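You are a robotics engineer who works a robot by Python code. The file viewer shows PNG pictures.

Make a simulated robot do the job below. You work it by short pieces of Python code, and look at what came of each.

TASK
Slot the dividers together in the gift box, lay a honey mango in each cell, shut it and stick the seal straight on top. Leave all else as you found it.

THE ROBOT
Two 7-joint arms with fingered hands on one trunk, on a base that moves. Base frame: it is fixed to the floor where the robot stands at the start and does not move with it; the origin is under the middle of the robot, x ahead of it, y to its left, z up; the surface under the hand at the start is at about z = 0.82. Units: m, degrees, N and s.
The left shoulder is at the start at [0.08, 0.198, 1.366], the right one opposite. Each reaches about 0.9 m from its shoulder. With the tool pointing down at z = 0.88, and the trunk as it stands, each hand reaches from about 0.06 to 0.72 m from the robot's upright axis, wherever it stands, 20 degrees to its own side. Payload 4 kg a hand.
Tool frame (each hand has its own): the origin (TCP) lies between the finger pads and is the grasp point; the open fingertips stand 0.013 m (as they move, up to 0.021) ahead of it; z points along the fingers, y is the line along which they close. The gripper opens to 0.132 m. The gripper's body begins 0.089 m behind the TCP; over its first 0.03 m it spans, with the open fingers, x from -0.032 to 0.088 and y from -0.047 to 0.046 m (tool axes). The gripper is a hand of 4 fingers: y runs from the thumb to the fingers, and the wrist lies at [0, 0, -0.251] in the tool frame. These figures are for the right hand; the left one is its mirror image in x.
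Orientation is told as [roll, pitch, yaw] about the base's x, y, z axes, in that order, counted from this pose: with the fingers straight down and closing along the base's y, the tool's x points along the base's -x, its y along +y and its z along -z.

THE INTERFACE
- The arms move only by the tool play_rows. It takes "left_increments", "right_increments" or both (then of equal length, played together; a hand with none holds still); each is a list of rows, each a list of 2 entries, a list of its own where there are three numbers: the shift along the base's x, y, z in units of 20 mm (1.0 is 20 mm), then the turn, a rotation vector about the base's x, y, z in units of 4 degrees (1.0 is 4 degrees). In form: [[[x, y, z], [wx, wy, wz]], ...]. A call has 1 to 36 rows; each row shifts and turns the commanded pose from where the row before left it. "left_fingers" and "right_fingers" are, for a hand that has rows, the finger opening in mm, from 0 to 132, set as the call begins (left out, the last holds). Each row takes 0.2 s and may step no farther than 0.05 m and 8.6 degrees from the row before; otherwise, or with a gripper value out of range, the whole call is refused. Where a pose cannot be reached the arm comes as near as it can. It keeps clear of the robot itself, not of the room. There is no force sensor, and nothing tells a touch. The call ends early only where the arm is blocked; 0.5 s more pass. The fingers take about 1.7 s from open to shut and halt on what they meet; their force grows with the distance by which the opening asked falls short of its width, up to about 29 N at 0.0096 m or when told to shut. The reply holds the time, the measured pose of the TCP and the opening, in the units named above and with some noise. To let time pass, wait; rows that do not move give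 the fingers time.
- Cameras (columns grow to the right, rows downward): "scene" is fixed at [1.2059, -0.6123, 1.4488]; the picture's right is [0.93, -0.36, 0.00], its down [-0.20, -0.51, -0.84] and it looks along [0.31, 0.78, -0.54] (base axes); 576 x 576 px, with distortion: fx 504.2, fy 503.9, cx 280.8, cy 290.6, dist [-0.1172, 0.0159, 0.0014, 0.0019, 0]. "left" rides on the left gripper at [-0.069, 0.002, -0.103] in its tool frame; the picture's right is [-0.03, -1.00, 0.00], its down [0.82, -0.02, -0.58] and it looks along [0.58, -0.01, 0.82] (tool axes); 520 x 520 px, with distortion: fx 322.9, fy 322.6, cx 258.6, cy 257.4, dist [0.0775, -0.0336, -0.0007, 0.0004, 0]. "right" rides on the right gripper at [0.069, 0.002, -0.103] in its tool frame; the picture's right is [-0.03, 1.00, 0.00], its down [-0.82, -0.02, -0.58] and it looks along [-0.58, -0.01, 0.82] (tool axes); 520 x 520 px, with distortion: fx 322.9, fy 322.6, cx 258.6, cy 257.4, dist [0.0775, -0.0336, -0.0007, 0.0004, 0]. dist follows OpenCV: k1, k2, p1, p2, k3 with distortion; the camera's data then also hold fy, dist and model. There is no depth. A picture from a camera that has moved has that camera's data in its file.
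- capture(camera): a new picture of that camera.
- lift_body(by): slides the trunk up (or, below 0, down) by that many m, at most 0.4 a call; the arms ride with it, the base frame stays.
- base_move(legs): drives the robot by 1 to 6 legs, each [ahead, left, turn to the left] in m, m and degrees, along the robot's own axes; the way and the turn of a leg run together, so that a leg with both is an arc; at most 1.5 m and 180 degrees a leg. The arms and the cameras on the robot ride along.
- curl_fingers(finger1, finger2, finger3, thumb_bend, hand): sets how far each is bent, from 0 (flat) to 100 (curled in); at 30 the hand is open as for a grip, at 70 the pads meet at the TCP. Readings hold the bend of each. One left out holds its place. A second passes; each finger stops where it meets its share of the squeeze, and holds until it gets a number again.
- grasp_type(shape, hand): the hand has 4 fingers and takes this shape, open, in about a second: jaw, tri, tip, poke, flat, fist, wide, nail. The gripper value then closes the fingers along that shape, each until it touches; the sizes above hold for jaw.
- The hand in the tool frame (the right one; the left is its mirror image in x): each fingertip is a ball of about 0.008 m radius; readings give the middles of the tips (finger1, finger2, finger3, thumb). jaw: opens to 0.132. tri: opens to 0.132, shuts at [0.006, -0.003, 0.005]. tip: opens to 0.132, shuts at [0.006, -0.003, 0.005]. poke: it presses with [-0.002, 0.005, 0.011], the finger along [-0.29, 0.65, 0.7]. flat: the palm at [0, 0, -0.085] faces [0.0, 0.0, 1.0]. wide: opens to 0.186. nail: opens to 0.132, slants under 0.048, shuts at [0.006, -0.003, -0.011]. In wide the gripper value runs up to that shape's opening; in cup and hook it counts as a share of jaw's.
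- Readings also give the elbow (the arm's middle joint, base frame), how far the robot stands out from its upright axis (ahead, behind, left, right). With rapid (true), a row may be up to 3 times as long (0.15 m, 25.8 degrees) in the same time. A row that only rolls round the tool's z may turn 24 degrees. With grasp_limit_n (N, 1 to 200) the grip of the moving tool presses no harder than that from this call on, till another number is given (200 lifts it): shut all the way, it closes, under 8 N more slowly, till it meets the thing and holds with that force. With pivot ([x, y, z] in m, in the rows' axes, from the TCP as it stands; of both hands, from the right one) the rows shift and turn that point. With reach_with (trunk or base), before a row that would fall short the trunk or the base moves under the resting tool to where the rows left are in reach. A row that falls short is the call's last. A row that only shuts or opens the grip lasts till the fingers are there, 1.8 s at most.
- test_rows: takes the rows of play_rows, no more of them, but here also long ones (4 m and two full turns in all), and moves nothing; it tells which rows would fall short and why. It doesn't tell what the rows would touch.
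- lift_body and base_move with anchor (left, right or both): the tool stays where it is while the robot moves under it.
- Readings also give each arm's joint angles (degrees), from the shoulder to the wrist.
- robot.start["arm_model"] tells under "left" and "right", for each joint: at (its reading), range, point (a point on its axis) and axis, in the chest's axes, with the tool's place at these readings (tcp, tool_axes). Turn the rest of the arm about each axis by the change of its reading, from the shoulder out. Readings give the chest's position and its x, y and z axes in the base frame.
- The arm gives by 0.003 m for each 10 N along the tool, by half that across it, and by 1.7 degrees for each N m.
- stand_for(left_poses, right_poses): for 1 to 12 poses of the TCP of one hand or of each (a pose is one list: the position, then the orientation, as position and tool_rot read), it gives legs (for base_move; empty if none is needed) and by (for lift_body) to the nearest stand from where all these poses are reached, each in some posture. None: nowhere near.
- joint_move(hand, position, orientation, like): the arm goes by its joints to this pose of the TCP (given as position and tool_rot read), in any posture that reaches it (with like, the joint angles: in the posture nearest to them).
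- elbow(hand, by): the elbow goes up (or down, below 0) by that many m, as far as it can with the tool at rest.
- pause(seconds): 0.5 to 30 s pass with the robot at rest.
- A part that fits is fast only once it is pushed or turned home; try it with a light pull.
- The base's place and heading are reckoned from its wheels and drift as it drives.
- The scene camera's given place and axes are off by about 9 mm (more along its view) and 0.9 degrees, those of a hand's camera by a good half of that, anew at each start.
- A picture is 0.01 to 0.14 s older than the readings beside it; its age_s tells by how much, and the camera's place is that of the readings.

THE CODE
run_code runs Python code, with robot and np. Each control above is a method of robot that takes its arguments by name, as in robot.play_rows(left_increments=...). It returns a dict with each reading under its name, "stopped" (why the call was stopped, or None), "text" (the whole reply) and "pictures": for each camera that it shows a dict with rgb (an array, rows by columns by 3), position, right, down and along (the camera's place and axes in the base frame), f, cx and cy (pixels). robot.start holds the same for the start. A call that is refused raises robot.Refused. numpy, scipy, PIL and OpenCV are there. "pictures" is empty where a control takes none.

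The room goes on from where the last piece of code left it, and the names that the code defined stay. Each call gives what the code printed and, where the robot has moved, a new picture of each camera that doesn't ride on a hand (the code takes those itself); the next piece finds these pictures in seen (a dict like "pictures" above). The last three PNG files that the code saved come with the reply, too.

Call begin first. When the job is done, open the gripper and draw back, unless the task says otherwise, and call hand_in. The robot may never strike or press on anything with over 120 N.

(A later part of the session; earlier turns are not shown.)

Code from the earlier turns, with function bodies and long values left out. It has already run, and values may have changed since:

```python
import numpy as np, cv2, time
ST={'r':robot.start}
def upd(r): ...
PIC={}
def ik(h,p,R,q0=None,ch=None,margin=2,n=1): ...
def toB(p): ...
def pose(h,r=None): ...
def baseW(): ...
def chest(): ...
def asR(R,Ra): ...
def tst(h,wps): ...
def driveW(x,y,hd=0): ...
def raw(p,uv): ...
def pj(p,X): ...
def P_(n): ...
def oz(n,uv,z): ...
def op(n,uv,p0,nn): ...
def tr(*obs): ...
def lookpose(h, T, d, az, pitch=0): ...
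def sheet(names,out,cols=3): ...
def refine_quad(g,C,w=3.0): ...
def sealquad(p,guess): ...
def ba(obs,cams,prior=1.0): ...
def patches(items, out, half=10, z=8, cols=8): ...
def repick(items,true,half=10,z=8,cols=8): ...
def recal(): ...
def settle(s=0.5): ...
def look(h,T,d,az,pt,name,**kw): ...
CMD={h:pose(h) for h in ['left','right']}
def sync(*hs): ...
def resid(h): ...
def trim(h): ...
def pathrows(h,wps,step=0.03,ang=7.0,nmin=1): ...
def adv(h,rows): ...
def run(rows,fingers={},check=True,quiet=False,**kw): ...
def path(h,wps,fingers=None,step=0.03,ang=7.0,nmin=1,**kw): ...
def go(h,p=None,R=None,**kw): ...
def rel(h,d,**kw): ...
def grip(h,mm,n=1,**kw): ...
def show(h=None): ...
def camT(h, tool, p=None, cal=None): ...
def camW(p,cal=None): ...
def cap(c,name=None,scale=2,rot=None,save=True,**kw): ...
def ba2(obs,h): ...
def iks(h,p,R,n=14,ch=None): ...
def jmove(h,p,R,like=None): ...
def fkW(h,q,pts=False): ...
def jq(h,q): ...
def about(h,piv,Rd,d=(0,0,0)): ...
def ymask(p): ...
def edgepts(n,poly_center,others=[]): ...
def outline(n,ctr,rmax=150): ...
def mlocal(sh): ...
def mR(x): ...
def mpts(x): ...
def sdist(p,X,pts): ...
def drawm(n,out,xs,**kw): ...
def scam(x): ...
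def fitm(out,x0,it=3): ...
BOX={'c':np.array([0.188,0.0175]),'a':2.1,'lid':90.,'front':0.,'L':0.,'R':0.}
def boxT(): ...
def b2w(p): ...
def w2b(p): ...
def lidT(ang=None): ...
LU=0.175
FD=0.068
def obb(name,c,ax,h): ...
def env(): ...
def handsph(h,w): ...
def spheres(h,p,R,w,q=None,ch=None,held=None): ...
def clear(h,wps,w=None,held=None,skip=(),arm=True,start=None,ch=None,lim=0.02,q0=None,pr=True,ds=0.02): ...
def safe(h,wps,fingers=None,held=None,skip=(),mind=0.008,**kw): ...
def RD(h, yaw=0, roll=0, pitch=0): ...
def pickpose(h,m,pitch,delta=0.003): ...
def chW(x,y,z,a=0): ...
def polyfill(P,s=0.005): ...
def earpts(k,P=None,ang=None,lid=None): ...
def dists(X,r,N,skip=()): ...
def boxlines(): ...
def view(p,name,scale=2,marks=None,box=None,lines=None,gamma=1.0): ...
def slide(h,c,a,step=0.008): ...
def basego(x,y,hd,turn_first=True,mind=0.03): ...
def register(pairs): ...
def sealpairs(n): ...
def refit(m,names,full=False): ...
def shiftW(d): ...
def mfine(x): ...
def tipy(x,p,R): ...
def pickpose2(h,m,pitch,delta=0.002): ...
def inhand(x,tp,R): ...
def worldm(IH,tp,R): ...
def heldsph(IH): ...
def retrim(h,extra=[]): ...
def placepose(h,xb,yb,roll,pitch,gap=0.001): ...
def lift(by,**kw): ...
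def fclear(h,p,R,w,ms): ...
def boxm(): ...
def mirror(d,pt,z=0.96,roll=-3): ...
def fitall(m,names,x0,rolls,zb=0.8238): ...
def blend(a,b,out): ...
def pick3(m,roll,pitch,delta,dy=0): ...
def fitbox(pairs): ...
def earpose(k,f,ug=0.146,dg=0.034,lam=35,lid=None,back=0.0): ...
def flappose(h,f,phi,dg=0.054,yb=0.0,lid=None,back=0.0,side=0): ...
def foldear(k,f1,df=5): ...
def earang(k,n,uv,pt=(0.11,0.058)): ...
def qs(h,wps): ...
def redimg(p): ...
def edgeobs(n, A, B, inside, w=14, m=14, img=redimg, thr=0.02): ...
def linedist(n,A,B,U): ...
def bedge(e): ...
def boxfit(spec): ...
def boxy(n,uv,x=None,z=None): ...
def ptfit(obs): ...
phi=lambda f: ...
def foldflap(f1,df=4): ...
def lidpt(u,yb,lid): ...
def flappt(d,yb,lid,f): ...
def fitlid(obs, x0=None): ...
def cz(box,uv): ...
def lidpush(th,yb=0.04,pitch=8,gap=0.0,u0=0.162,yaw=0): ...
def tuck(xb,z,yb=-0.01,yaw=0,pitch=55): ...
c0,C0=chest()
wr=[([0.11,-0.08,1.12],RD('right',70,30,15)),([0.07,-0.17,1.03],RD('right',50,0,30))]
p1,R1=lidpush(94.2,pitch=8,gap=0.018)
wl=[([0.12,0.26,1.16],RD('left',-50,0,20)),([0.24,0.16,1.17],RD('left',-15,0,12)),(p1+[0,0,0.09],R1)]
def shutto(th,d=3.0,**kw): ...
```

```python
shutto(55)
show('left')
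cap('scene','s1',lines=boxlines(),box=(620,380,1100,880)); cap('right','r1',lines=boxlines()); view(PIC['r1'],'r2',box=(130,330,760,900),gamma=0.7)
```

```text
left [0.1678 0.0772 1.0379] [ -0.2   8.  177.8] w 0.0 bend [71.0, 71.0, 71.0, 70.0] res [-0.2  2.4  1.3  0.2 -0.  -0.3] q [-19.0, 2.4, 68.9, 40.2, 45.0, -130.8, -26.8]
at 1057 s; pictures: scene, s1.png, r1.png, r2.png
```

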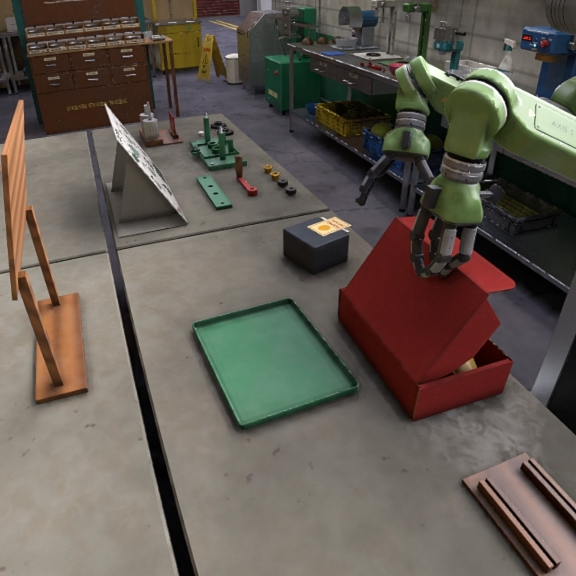

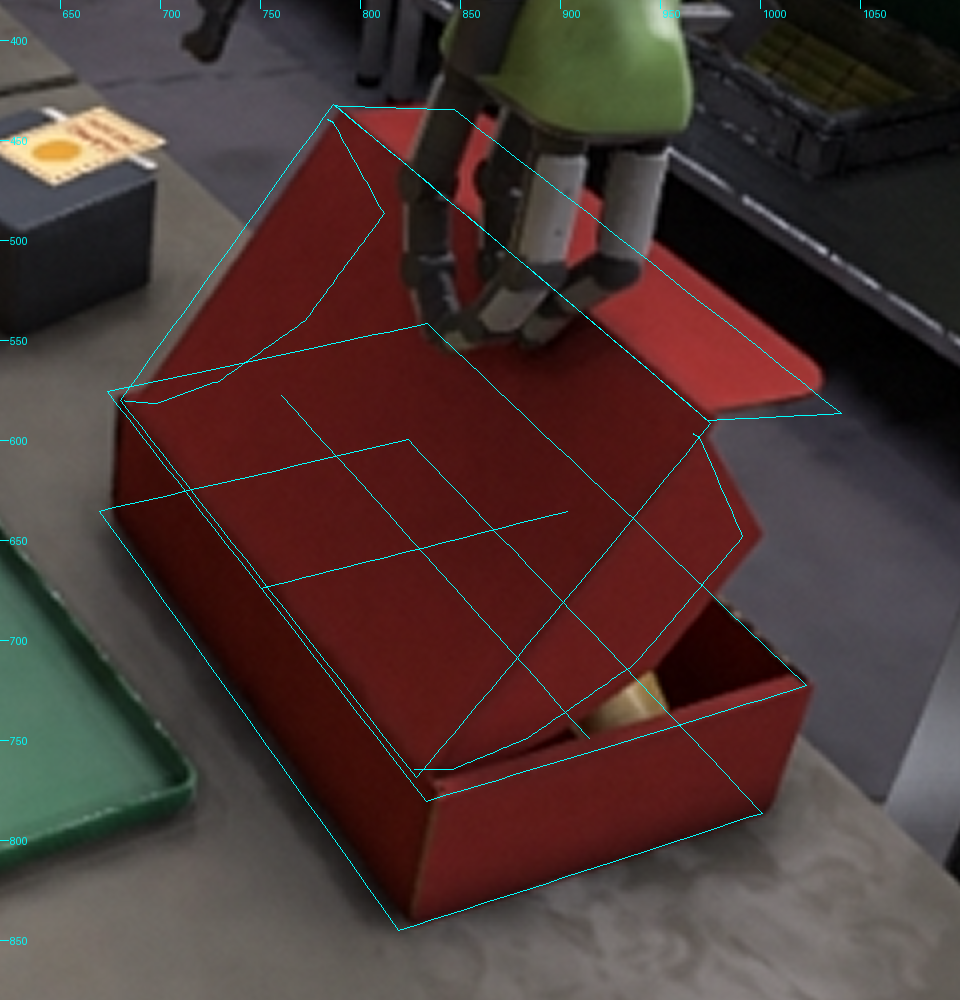

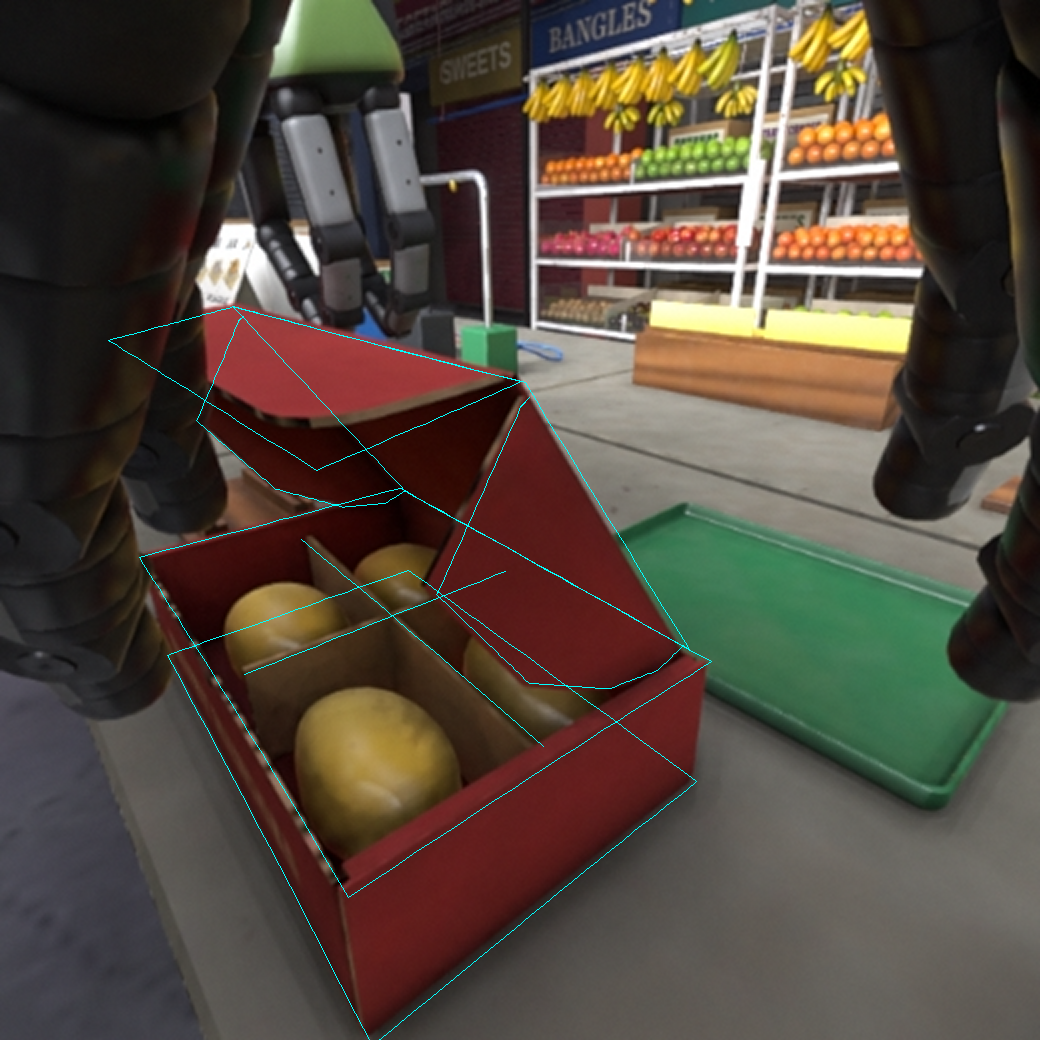

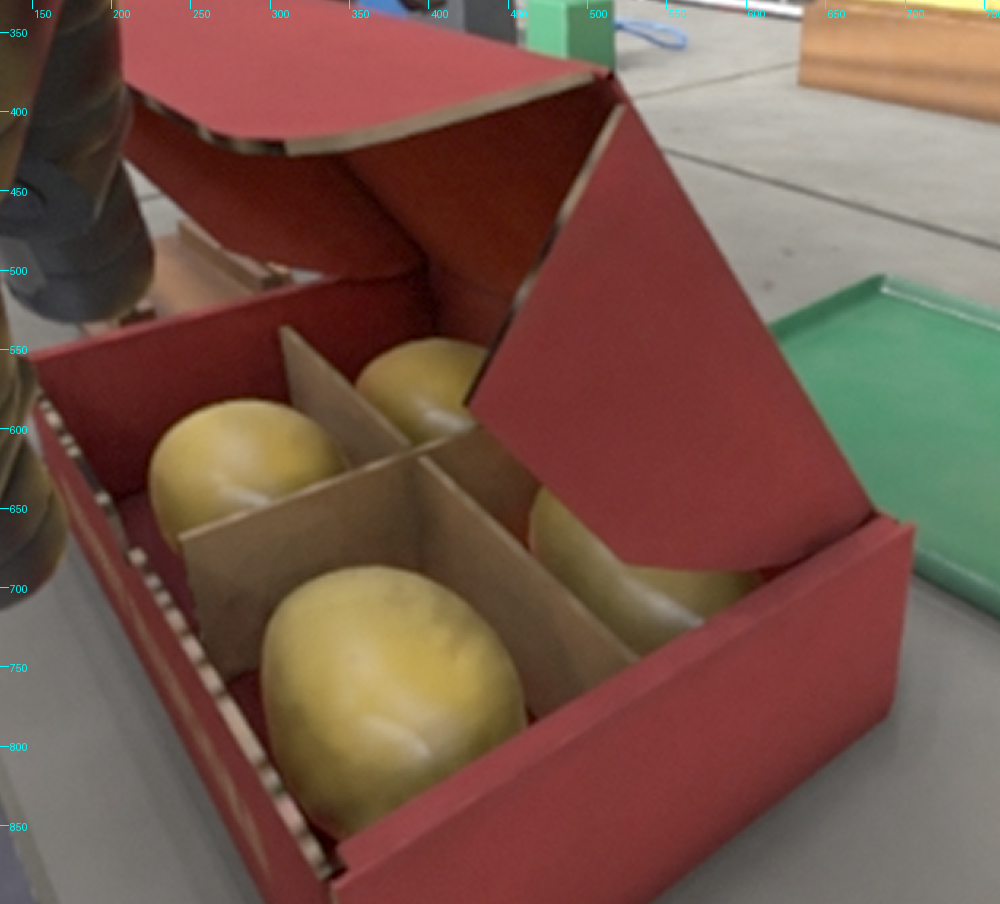

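```python
BOX['front']=63
shutto(40)
show('left')
cap('scene','s1',lines=boxlines(),box=(620,420,1100,880),gamma=0.7); cap('right','r1',lines=boxlines(),box=(50,330,760,1000),gamma=0.7); cap('left','l1',lines=boxlines())
```

```text
off aim left [-1.4  2.9  2.6  0.3 -0.  -0.3]
left [0.1364 0.0787 1.0121] [ -0.3   8.  177.8] w 0.0 bend [71.0, 71.0, 71.0, 70.0] res [-1.4  2.9  2.6  0.3 -0.  -0.3] q [-20.3, -6.7, 70.9, 46.0, 43.4, -128.6, -27.0]
at 1058 s; pictures: scene, s1.png, r1.png, l1.png
```

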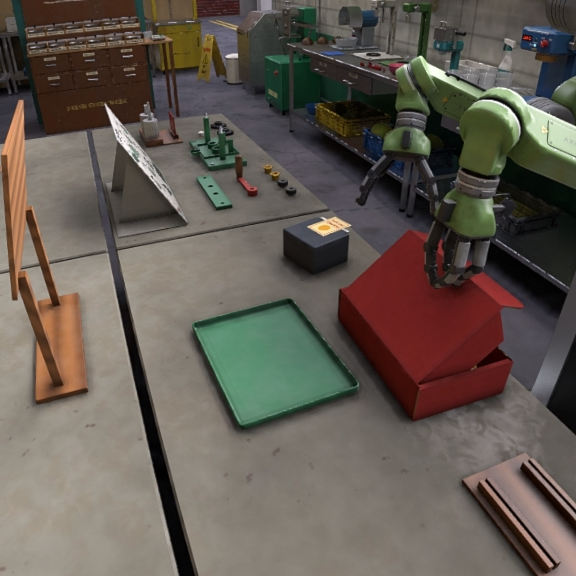

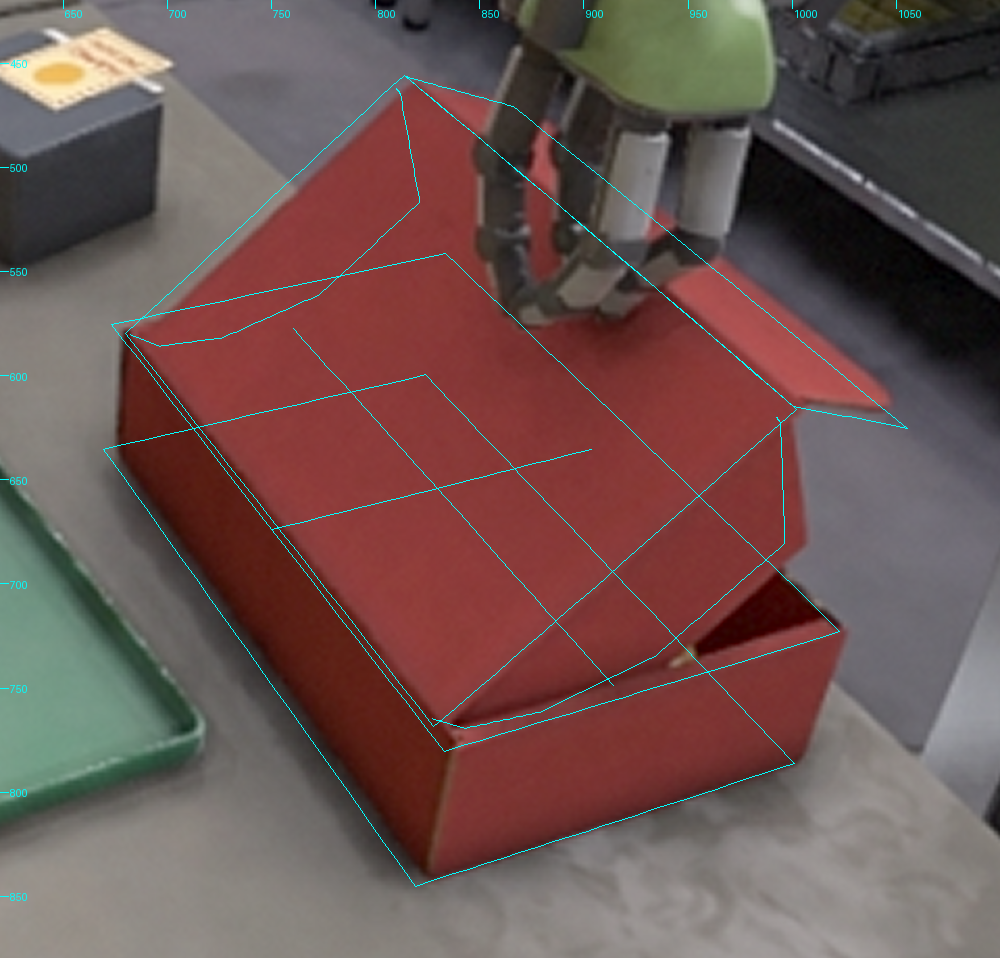

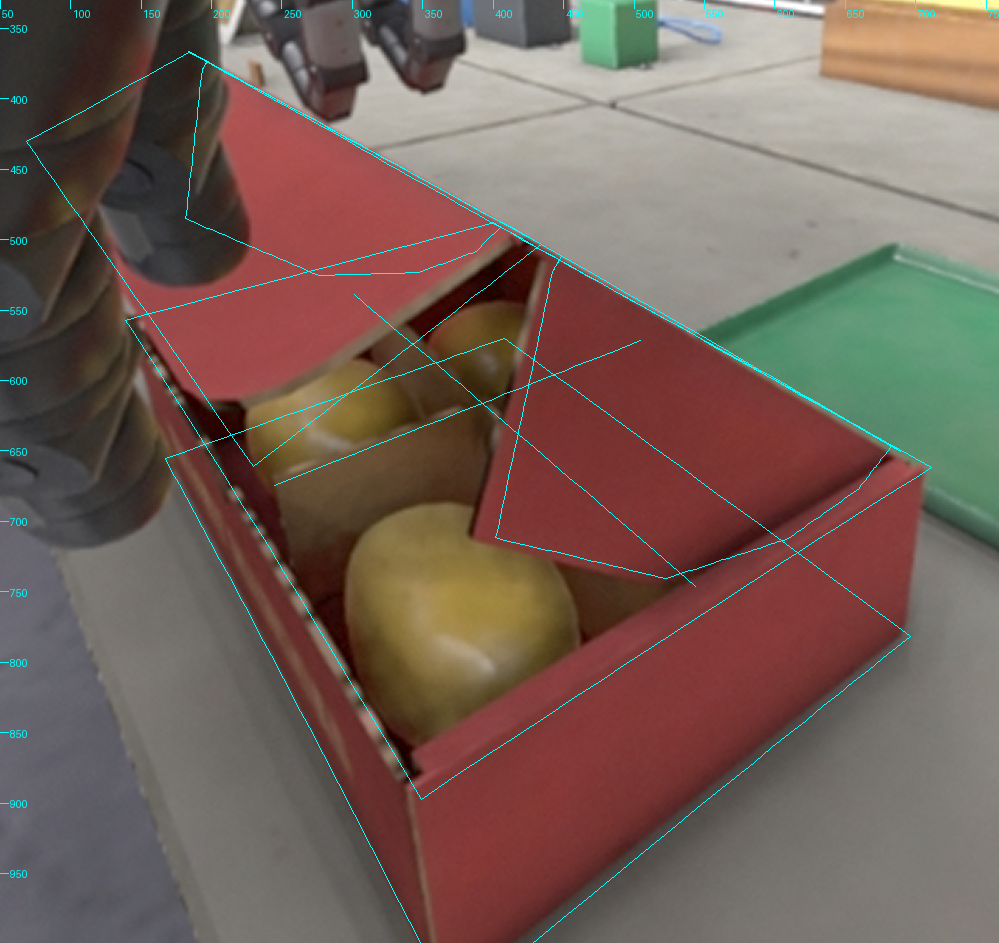

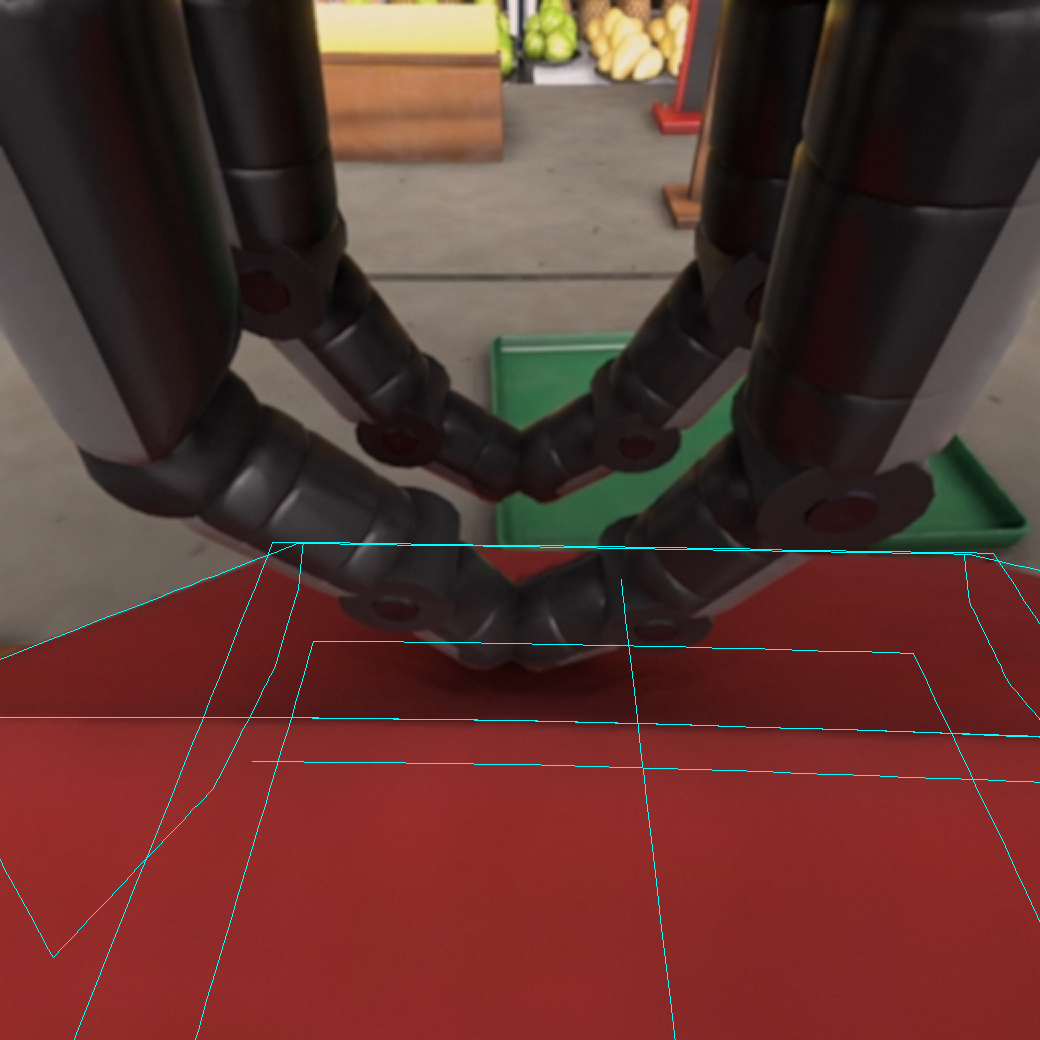

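```python
shutto(27)
show()
cap('scene','s1',lines=boxlines(),box=(620,420,1100,880),gamma=0.7); cap('right','r1',lines=boxlines(),box=(50,330,760,1000),gamma=0.7); cap('left','l1',lines=boxlines())
```

```text
left [0.1164 0.0777 0.9832] [ -0.3   7.8 177.8] w 0.0 bend [71.0, 71.0, 71.0, 70.0] res [-1.9  1.3  2.5  0.3  0.2 -0.3] q [-21.0, -12.0, 69.8, 49.9, 41.0, -124.8, -28.4]
right [ 0.0716 -0.1737  1.0268] [ -0.1 -30.2  49.9] w 0.1319 bend [30.0, 30.0, 30.0, 30.0] res [ 1.6 -3.7 -3.2  0.1 -0.2 -0.2] q [19.1, -39.1, 78.1, 74.1, 71.4, -123.8, -107.5]
baseW [-0.3971  0.0315  0.3671] trunk [-0.81, 0.03] t 1060.0
at 1060 s; pictures: scene, s1.png, r1.png, l1.png
```

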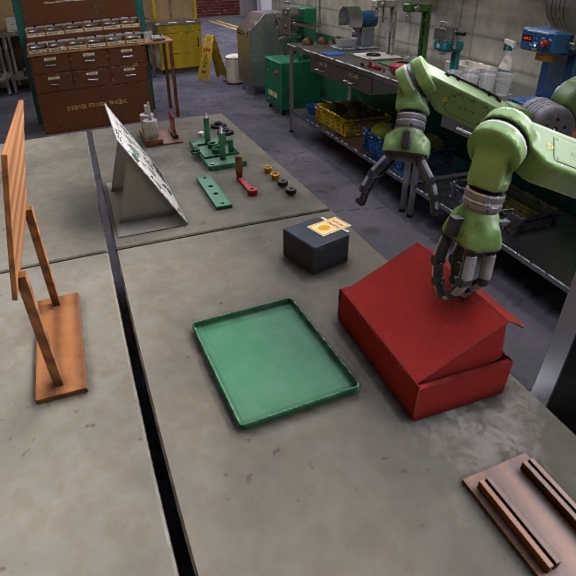

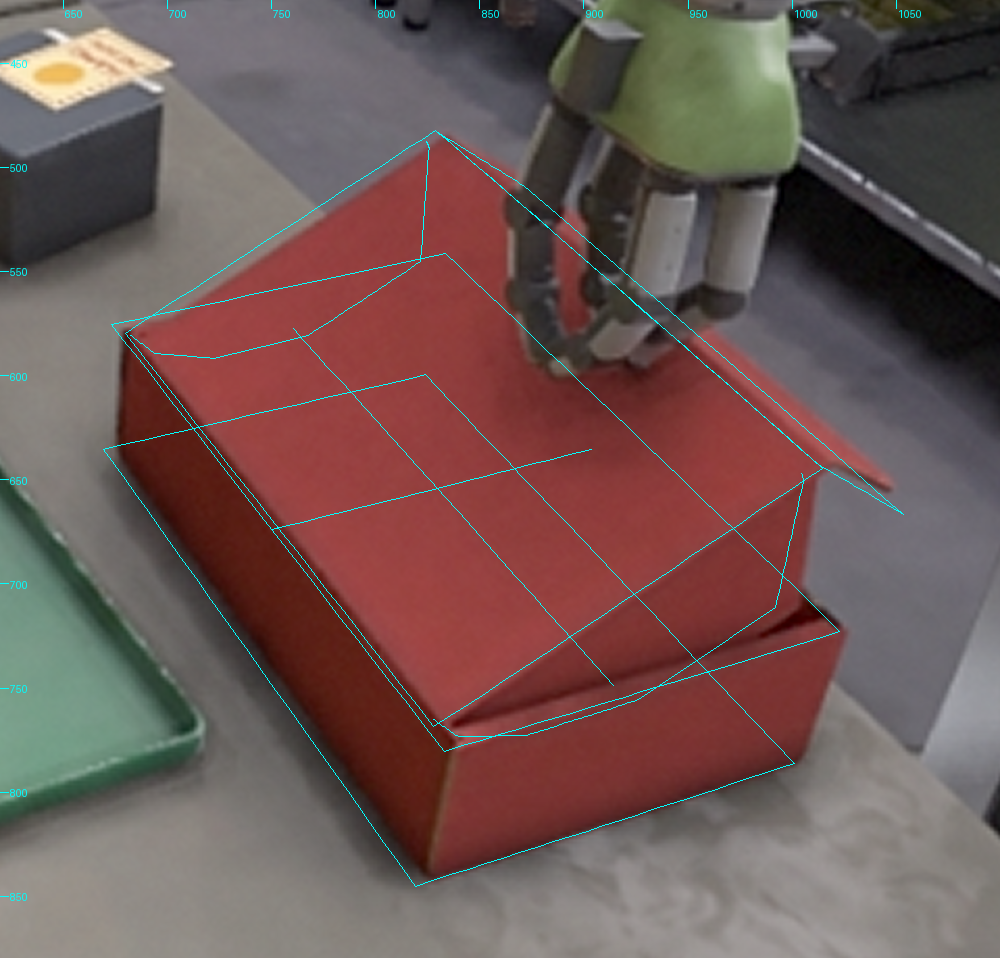

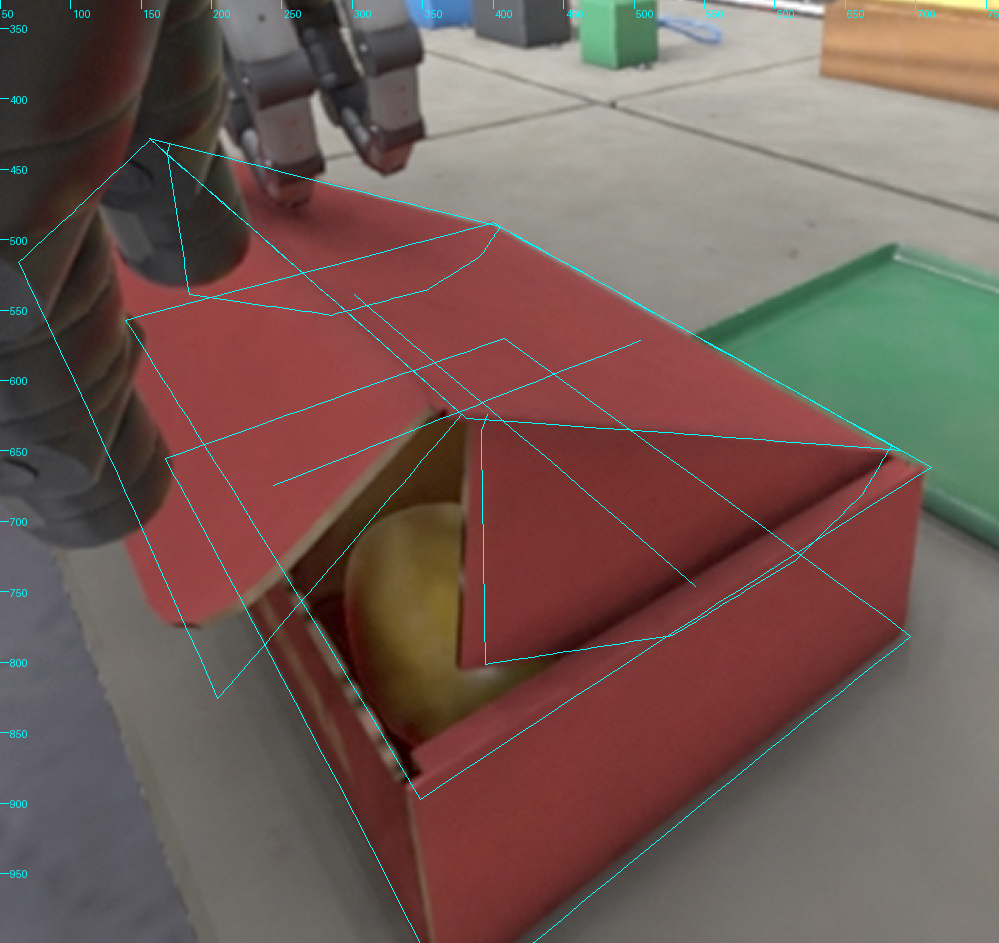

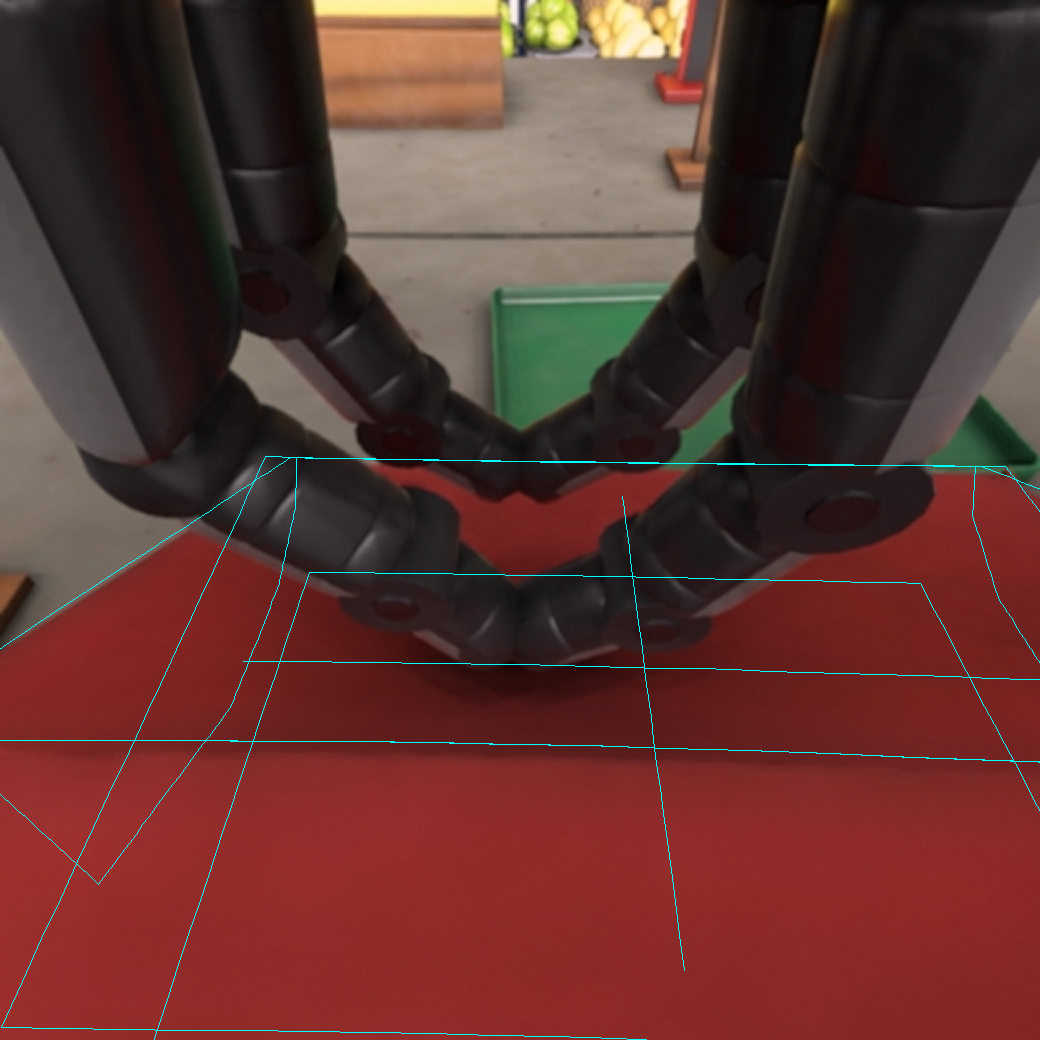

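```python
B=(50,330,760,1000)
fitlid([('r1','flap',FD,None,cz(B,(128,552))),('r1','flap',FD,None,cz(B,(142,590))),('r1','lid',LU,-0.131,cz(B,(440,410))),('r1','lid',0.17,-0.136,cz(B,(470,418)))],[27,62])
def tuckp(f,th=None,d=0.05,gap=0.0,yb=-0.025,yaw=-12,pitch=45):
    H,u,y,n=lidT(th); a=np.radians(f); dd=u*np.cos(a)-n*np.sin(a); no=n*np.cos(a)+u*np.sin(a)
    c=H+u*LU+dd*d+y*yb+no*(0.0095+gap)
    R=RD('right',BOX['a']+yaw,0,pitch)
    t=R@np.array([-0.018,0,0.005])
    return c-t,R
def hh(pr,Rr,wr=0):
    a=spheres('left',*CMD['left'],0,ST['r']['left_joint angles']); b=spheres('right',pr,Rr,wr)
    D=np.linalg.norm(a[0][:,None]-b[0][None],axis=2)-a[1][:,None]-b[1][None]; i,j=np.unravel_index(D.argmin(),D.shape); return round(D.min()*1000),a[2][i],b[2][j]
for f in (56,70,90,104): p,R=tuckp(f); print(f,np.round(w2b(p),3),hh(p,R))
p0,R0=tuckp(58,gap=0.012)
wr=[([0.07,-0.14,1.04],RD('right',15,0,22)),([0.04,-0.07,1.0],RD('right',-14,0,32)),(p0,R0)]
print(qs('right',wr)); print([hh(np.array(p),R) for p,R in wr]); clear('right',wr,0); print(tst('right',wr))
```

```text
lid, flap [26.6 56.2] res [ 0.4 -0.4  8.   1.8  8.8  4.1]
56 [-0.131 -0.022  0.95 ] (4, 'arm', 'wrist')
70 [-0.125 -0.022  0.939] (9, 'arm', 'wrist')
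90 [-0.113 -0.022  0.926] (17, 'arm', 'wrist')
104 [-0.103 -0.022  0.919] (22, 'arm', 'wrist')
q2 [-50 -59 -62 -55 -46 -35 -36 -36 -34] last [ -56  -34   44   94   -9 -104    9    0] miss 0.0
[[  19.1036  -49.8594   69.5334   91.3416   62.1456  -99.1238 -109.07      0.    ]
 [  13.5975  -58.7756   59.1456  103.4814   48.2128  -66.804  -108.0047    0.    ]
 [  -2.7797  -61.6168   49.6525  107.6437   11.0027  -33.939   -78.2577    0.0001]
 [ -25.6717  -54.9447   40.0043  108.6936  -38.9276  -45.2228  -17.2259    0.0001]
 [ -44.2134  -45.9237   35.8399  102.4925  -49.2059  -72.54     14.0974    0.0004]
 [ -54.7974  -35.2776   33.1878   92.863   -47.1012  -95.4374   32.8931    0.    ]
 [ -56.8672  -36.3956   36.821    95.0657  -35.0843  -97.2902   23.9922    0.    ]
 [ -57.0805  -36.0476   40.4195   95.6534  -22.1246 -100.1981   15.7064    0.    ]
 [ -55.8632  -34.2788   43.7089   94.2547   -8.9852 -104.225     8.9483    0.    ]]
[(133, 'body', 'finger'), (69, 'arm', 'wrist'), (0, 'arm', 'wrist')]
right near {'lid': (19, 'finger', 1), 'front': (10, 'finger', 2)} 
right hand would fall short: row 6, 7, 8, 9, 10, 11, 12 (row 6: the arm would meet the robot's body; short by 0.002 m and 4.0 degrees; another posture of the arm reaches the last pose; with reach_with the robot looks for a place from which the rows are in reach)
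at 1060 s; pictures: scene
```

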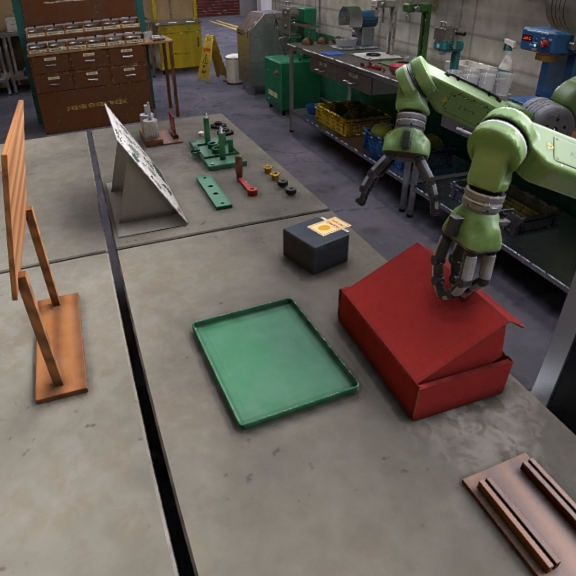

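```python
print(ST['r']['left_elbow'] if 'left_elbow' in ST['r'] else [k for k in ST['r']])
c0,C0=chest()
for dx,dy in ((-0.08,0),(-0.10,0.05),(-0.13,0.05),(-0.13,0.1)):
    ch=(c0+np.array([dx,dy,0]),C0)
    e,ea,ql=ik('left',*CMD['left'],q0=ST['r']['left_joint angles'],ch=ch)
    a=spheres('left',*CMD['left'],0,ql,ch)
    print(dx,dy,'left',round(e,4),np.round(ql))
    for yaw in (0,10):
        for f in (56,104):
            p,R=tuckp(f,yaw=yaw); e,ea,q=ik('right',p,R,q0=[-45,-30,38,90,-14,-77,-12],ch=ch); b=spheres('right',p,R,0,q,ch)
            D=np.linalg.norm(a[0][:,None]-b[0][None],axis=2)-a[1][:,None]-b[1][None]; i,j=np.unravel_index(D.argmin(),D.shape)
            print('   ',yaw,f,round(e,4),np.round(q),round(D.min()*1000),a[2][i],b[2][j])
```

```text
[2.158, -0.2188, 1.175]
-0.08 0 left 0.0 [ -18.   12.   54.   37.   37. -117.  -36.]
    0 56 0.0 [-53. -13.  19.  67. -75. -78.  50.] 63 finger finger
    0 104 0.0 [-49.  -4.  12.  60. -81. -74.  56.] 54 finger finger
    10 56 0.0 [-48. -19.  16.  76. -86. -61.  47.] 65 finger finger
    10 104 0.0 [-44. -12.  14.  65. -95. -58.  55.] 58 finger finger
-0.1 0.05 left 0.0 [ -22.   24.   44.   32.   34. -113.  -34.]
    0 56 0.0 [-43. -17.  16.  73. -82. -66.  48.] 63 finger finger
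    0 104 0.0 [-39.   3. -13.  78. -88. -63.  53.] 54 finger finger
    10 56 0.0 [-36. -21.  15.  79. -97. -48.  48.] 65 finger finger
    10 104 0.0 [ -32.   -4.   -8.   81. -105.  -46.   55.] 58 finger finger
-0.13 0.05 left 0.0 [ -21.   34.   34.   28.   32. -108.  -37.]
    0 56 0.0 [-39. -12.  15.  70. -85. -62.  47.] 63 finger finger
    0 104 0.0 [-36.  -3.  10.  60. -93. -60.  55.] 54 finger finger
    10 56 0.0 [ -32.  -15.   10.   79. -100.  -43.   47.] 65 finger finger
    10 104 0.0 [ -29.   -8.   10.   66. -110.  -43.   59.] 58 finger finger
-0.13 0.1 left 0.0 [ -25.   43.   26.   24.   29. -104.  -34.]
    0 56 0.0 [-31. -17.  15.  75. -92. -52.  47.] 63 finger finger
    0 104 0.0 [ -28.   -8.   11.   65. -100.  -51.   56.] 54 finger finger
    10 56 0.0 [ -22.  -19.   11.   82. -113.  -33.   53.] 65 finger finger
    10 104 0.0 [ -20.  -12.    9.   70. -124.  -35.   66.] 58 finger finger
at 1060 s; pictures: none, as the robot has not moved
```

```python
BOX['front']=58
b=baseW(); print(b)
r=upd(robot.base_move(legs=[[-0.12,0.03,0]],anchor='left')); print(r['text'][:300]); settle()
print('left resid',resid('left'))
sync('right'); show()
cap('scene','s1',lines=boxlines(),box=(620,420,1100,880),gamma=0.7); cap('right','r1',lines=boxlines(),gamma=0.7); cap('left','l1',lines=boxlines())
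```

```text
[-0.3971  0.0315  0.3671]
t: 1063.2
left_position: [1.8516, -0.0838, 0.9827]
left_tool_rot: [-0.3, 7.8, -7.0]
left_gripper_width: 0.0
left_shape: jaw
left_bend: [71.0, 71.0, 71.0, 70.0]
left_fingertips: [[-0.0182, 0.005, 0.0046], [0.0178, 0.005, 0.0052], [0.0181, -0.0052, 0.0049], [-0.0191, -0.0044, 0.0051]]
left_joint angle
left resid [ -3.2429  -0.6879   2.3796   8.9503  44.6178 -12.416 ]
left [0.1151 0.0757 0.9831] [ -50.1  -76.4 -135.4] w 0.0 bend [71.0, 71.0, 71.0, 70.0] res [ -3.2  -0.7   2.4   9.   44.6 -12.4] q [-19.5, 25.8, 44.1, 28.7, 33.5, -111.0, -37.2]
right [-0.049  -0.1466  1.0257] [-166.8  -59.8 -150.1] w 0.1319 bend [30.0, 30.0, 30.0, 30.0] res [0. 0. 0. 0. 0. 0.] q [19.1, -39.3, 78.1, 74.3, 71.5, -123.8, -107.5]
baseW [-0.5185  0.0621  0.2671] trunk [-0.807, 0.033] t 1063.7
at 1064 s; pictures: scene, s1.png, r1.png, l1.png
```

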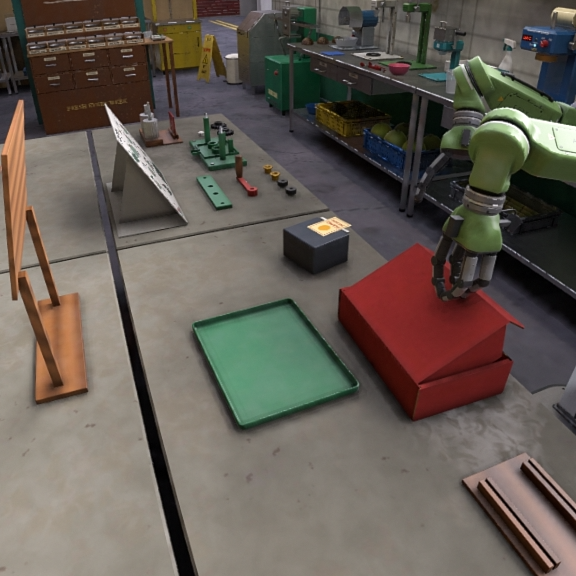

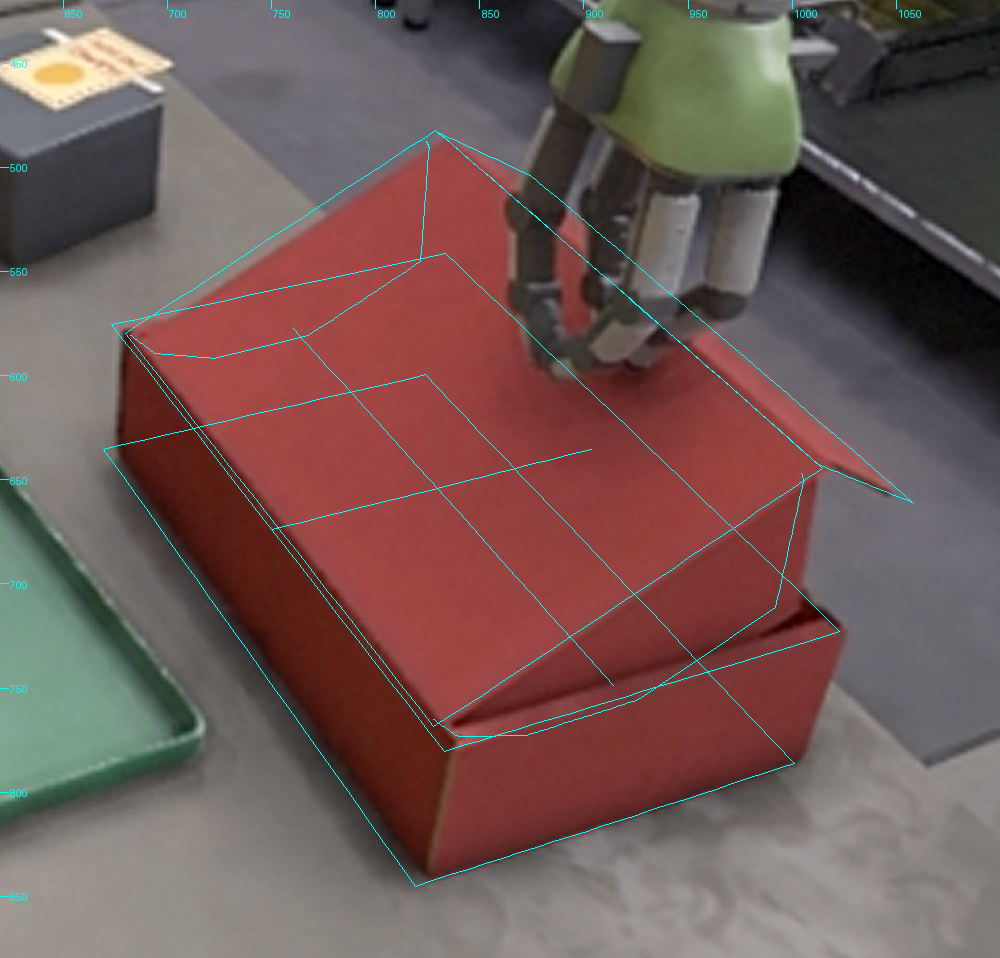

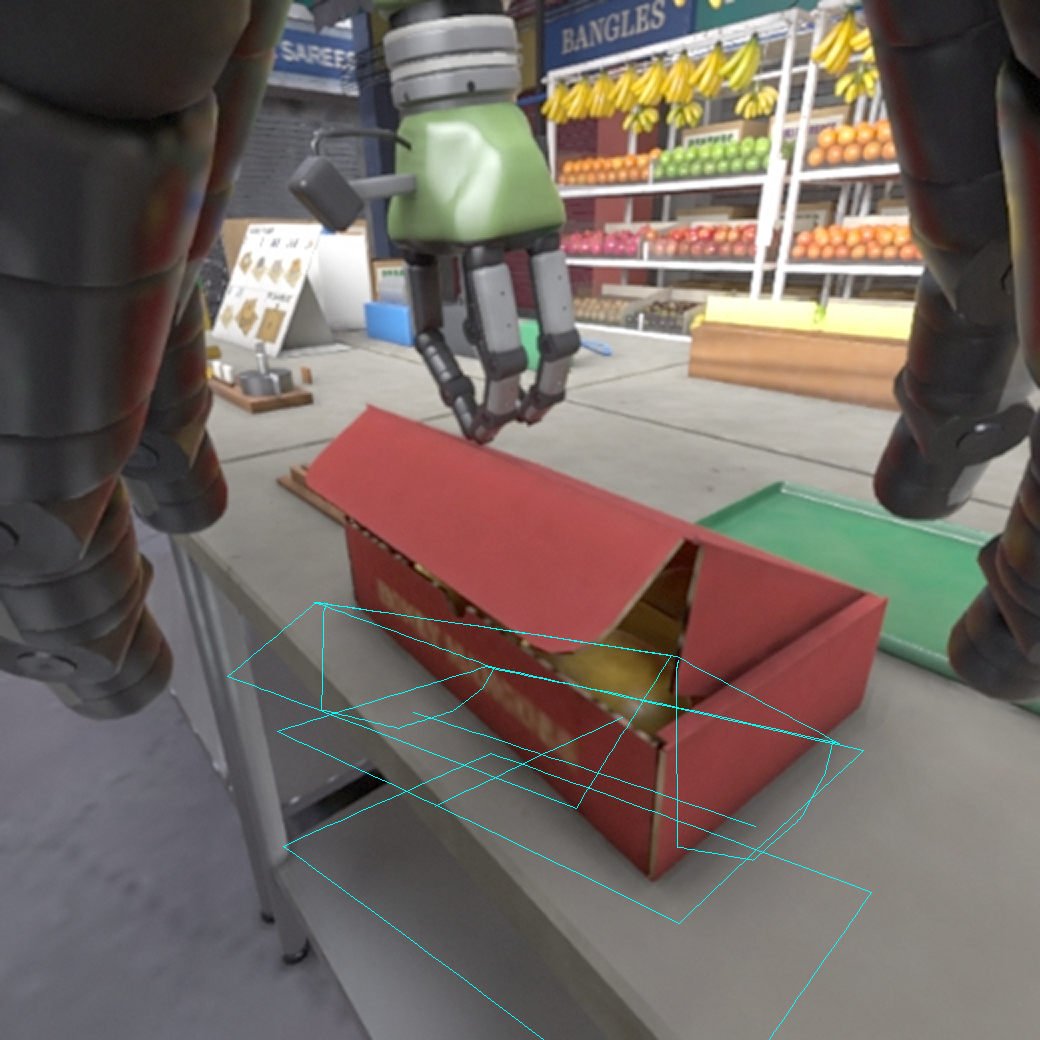

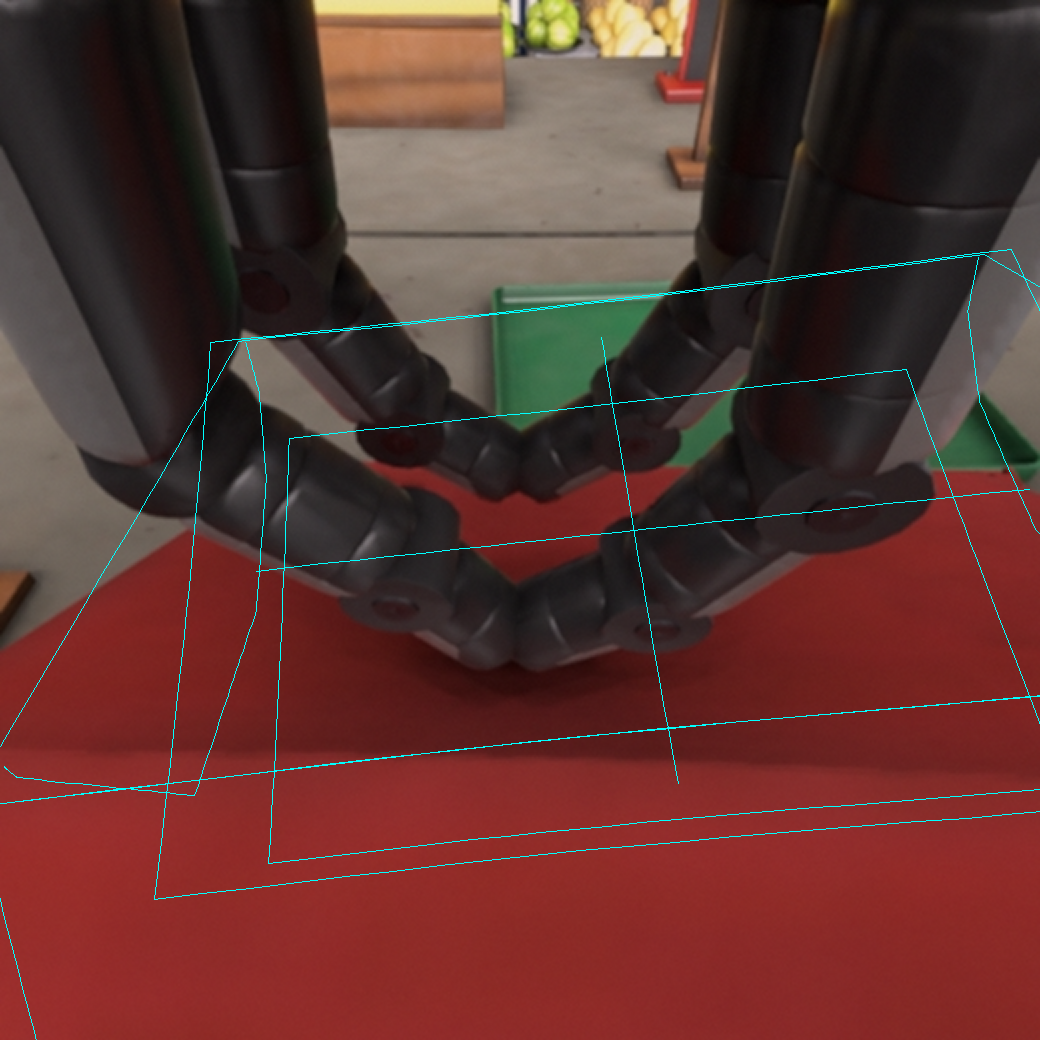

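```python
import re
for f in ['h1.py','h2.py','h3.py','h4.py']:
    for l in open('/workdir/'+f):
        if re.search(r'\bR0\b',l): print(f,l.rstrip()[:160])
import types
def gl(fn):
    out=set(); st=[fn.__code__]
    while st:
        c=st.pop(); out|=set(c.co_names); st+=[k for k in c.co_consts if isinstance(k,types.CodeType)]
    return out
used={}
for k,v in list(globals().items()):
    if isinstance(v,types.FunctionType) and v.__globals__ is globals():
        for n in gl(v):
            if n in globals() and not isinstance(globals()[n],(types.FunctionType,types.ModuleType,type)): used.setdefault(n,[]).append(k)
print({k:v[:3] for k,v in used.items()})
```

```text
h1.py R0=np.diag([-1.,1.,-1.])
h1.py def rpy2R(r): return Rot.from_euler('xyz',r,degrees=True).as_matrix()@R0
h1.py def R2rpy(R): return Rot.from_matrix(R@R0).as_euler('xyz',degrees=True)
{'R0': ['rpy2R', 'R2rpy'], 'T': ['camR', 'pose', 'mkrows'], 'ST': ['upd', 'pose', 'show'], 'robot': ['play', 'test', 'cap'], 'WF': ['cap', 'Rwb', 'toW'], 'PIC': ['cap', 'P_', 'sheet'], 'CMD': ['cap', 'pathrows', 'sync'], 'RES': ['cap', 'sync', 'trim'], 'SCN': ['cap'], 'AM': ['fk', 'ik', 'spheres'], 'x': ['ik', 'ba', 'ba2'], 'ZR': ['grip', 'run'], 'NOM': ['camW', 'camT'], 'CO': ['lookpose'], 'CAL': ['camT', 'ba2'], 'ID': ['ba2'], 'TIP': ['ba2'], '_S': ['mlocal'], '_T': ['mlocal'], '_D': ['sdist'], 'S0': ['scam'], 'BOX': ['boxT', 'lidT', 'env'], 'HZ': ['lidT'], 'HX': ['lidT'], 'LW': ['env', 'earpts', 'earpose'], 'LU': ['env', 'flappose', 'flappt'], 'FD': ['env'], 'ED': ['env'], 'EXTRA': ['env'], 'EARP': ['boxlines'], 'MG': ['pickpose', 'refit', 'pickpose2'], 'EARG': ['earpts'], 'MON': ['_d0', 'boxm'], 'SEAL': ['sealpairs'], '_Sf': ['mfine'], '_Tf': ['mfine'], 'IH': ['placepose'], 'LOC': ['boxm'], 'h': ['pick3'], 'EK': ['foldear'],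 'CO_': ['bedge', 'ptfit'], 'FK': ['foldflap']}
at 1064 s; pictures: none, as the robot has not moved
```

```python
R0=np.diag([-1.,1.,-1.])
sync('right'); show()
cap('right','r1',lines=boxlines(),gamma=0.7,box=(280,330,920,900)); cap('left','l1',lines=boxlines())
```

```text
left [0.1151 0.0757 0.9831] [ -0.2   7.9 177.9] w 0.0 bend [71.0, 71.0, 71.0, 70.0] res [-3.2 -0.7  2.4  0.2  0.1 -0.2] q [-19.5, 25.8, 44.1, 28.7, 33.5, -111.0, -37.2]
right [-0.049  -0.1466  1.0257] [ -0.2 -30.2  49.9] w 0.1319 bend [30.0, 30.0, 30.0, 30.0] res [0. 0. 0. 0. 0. 0.] q [19.1, -39.3, 78.1, 74.3, 71.5, -123.8, -107.5]
baseW [-0.5185  0.0621  0.2671] trunk [-0.807, 0.033] t 1063.7
at 1064 s; pictures: r1.png, l1.png
```

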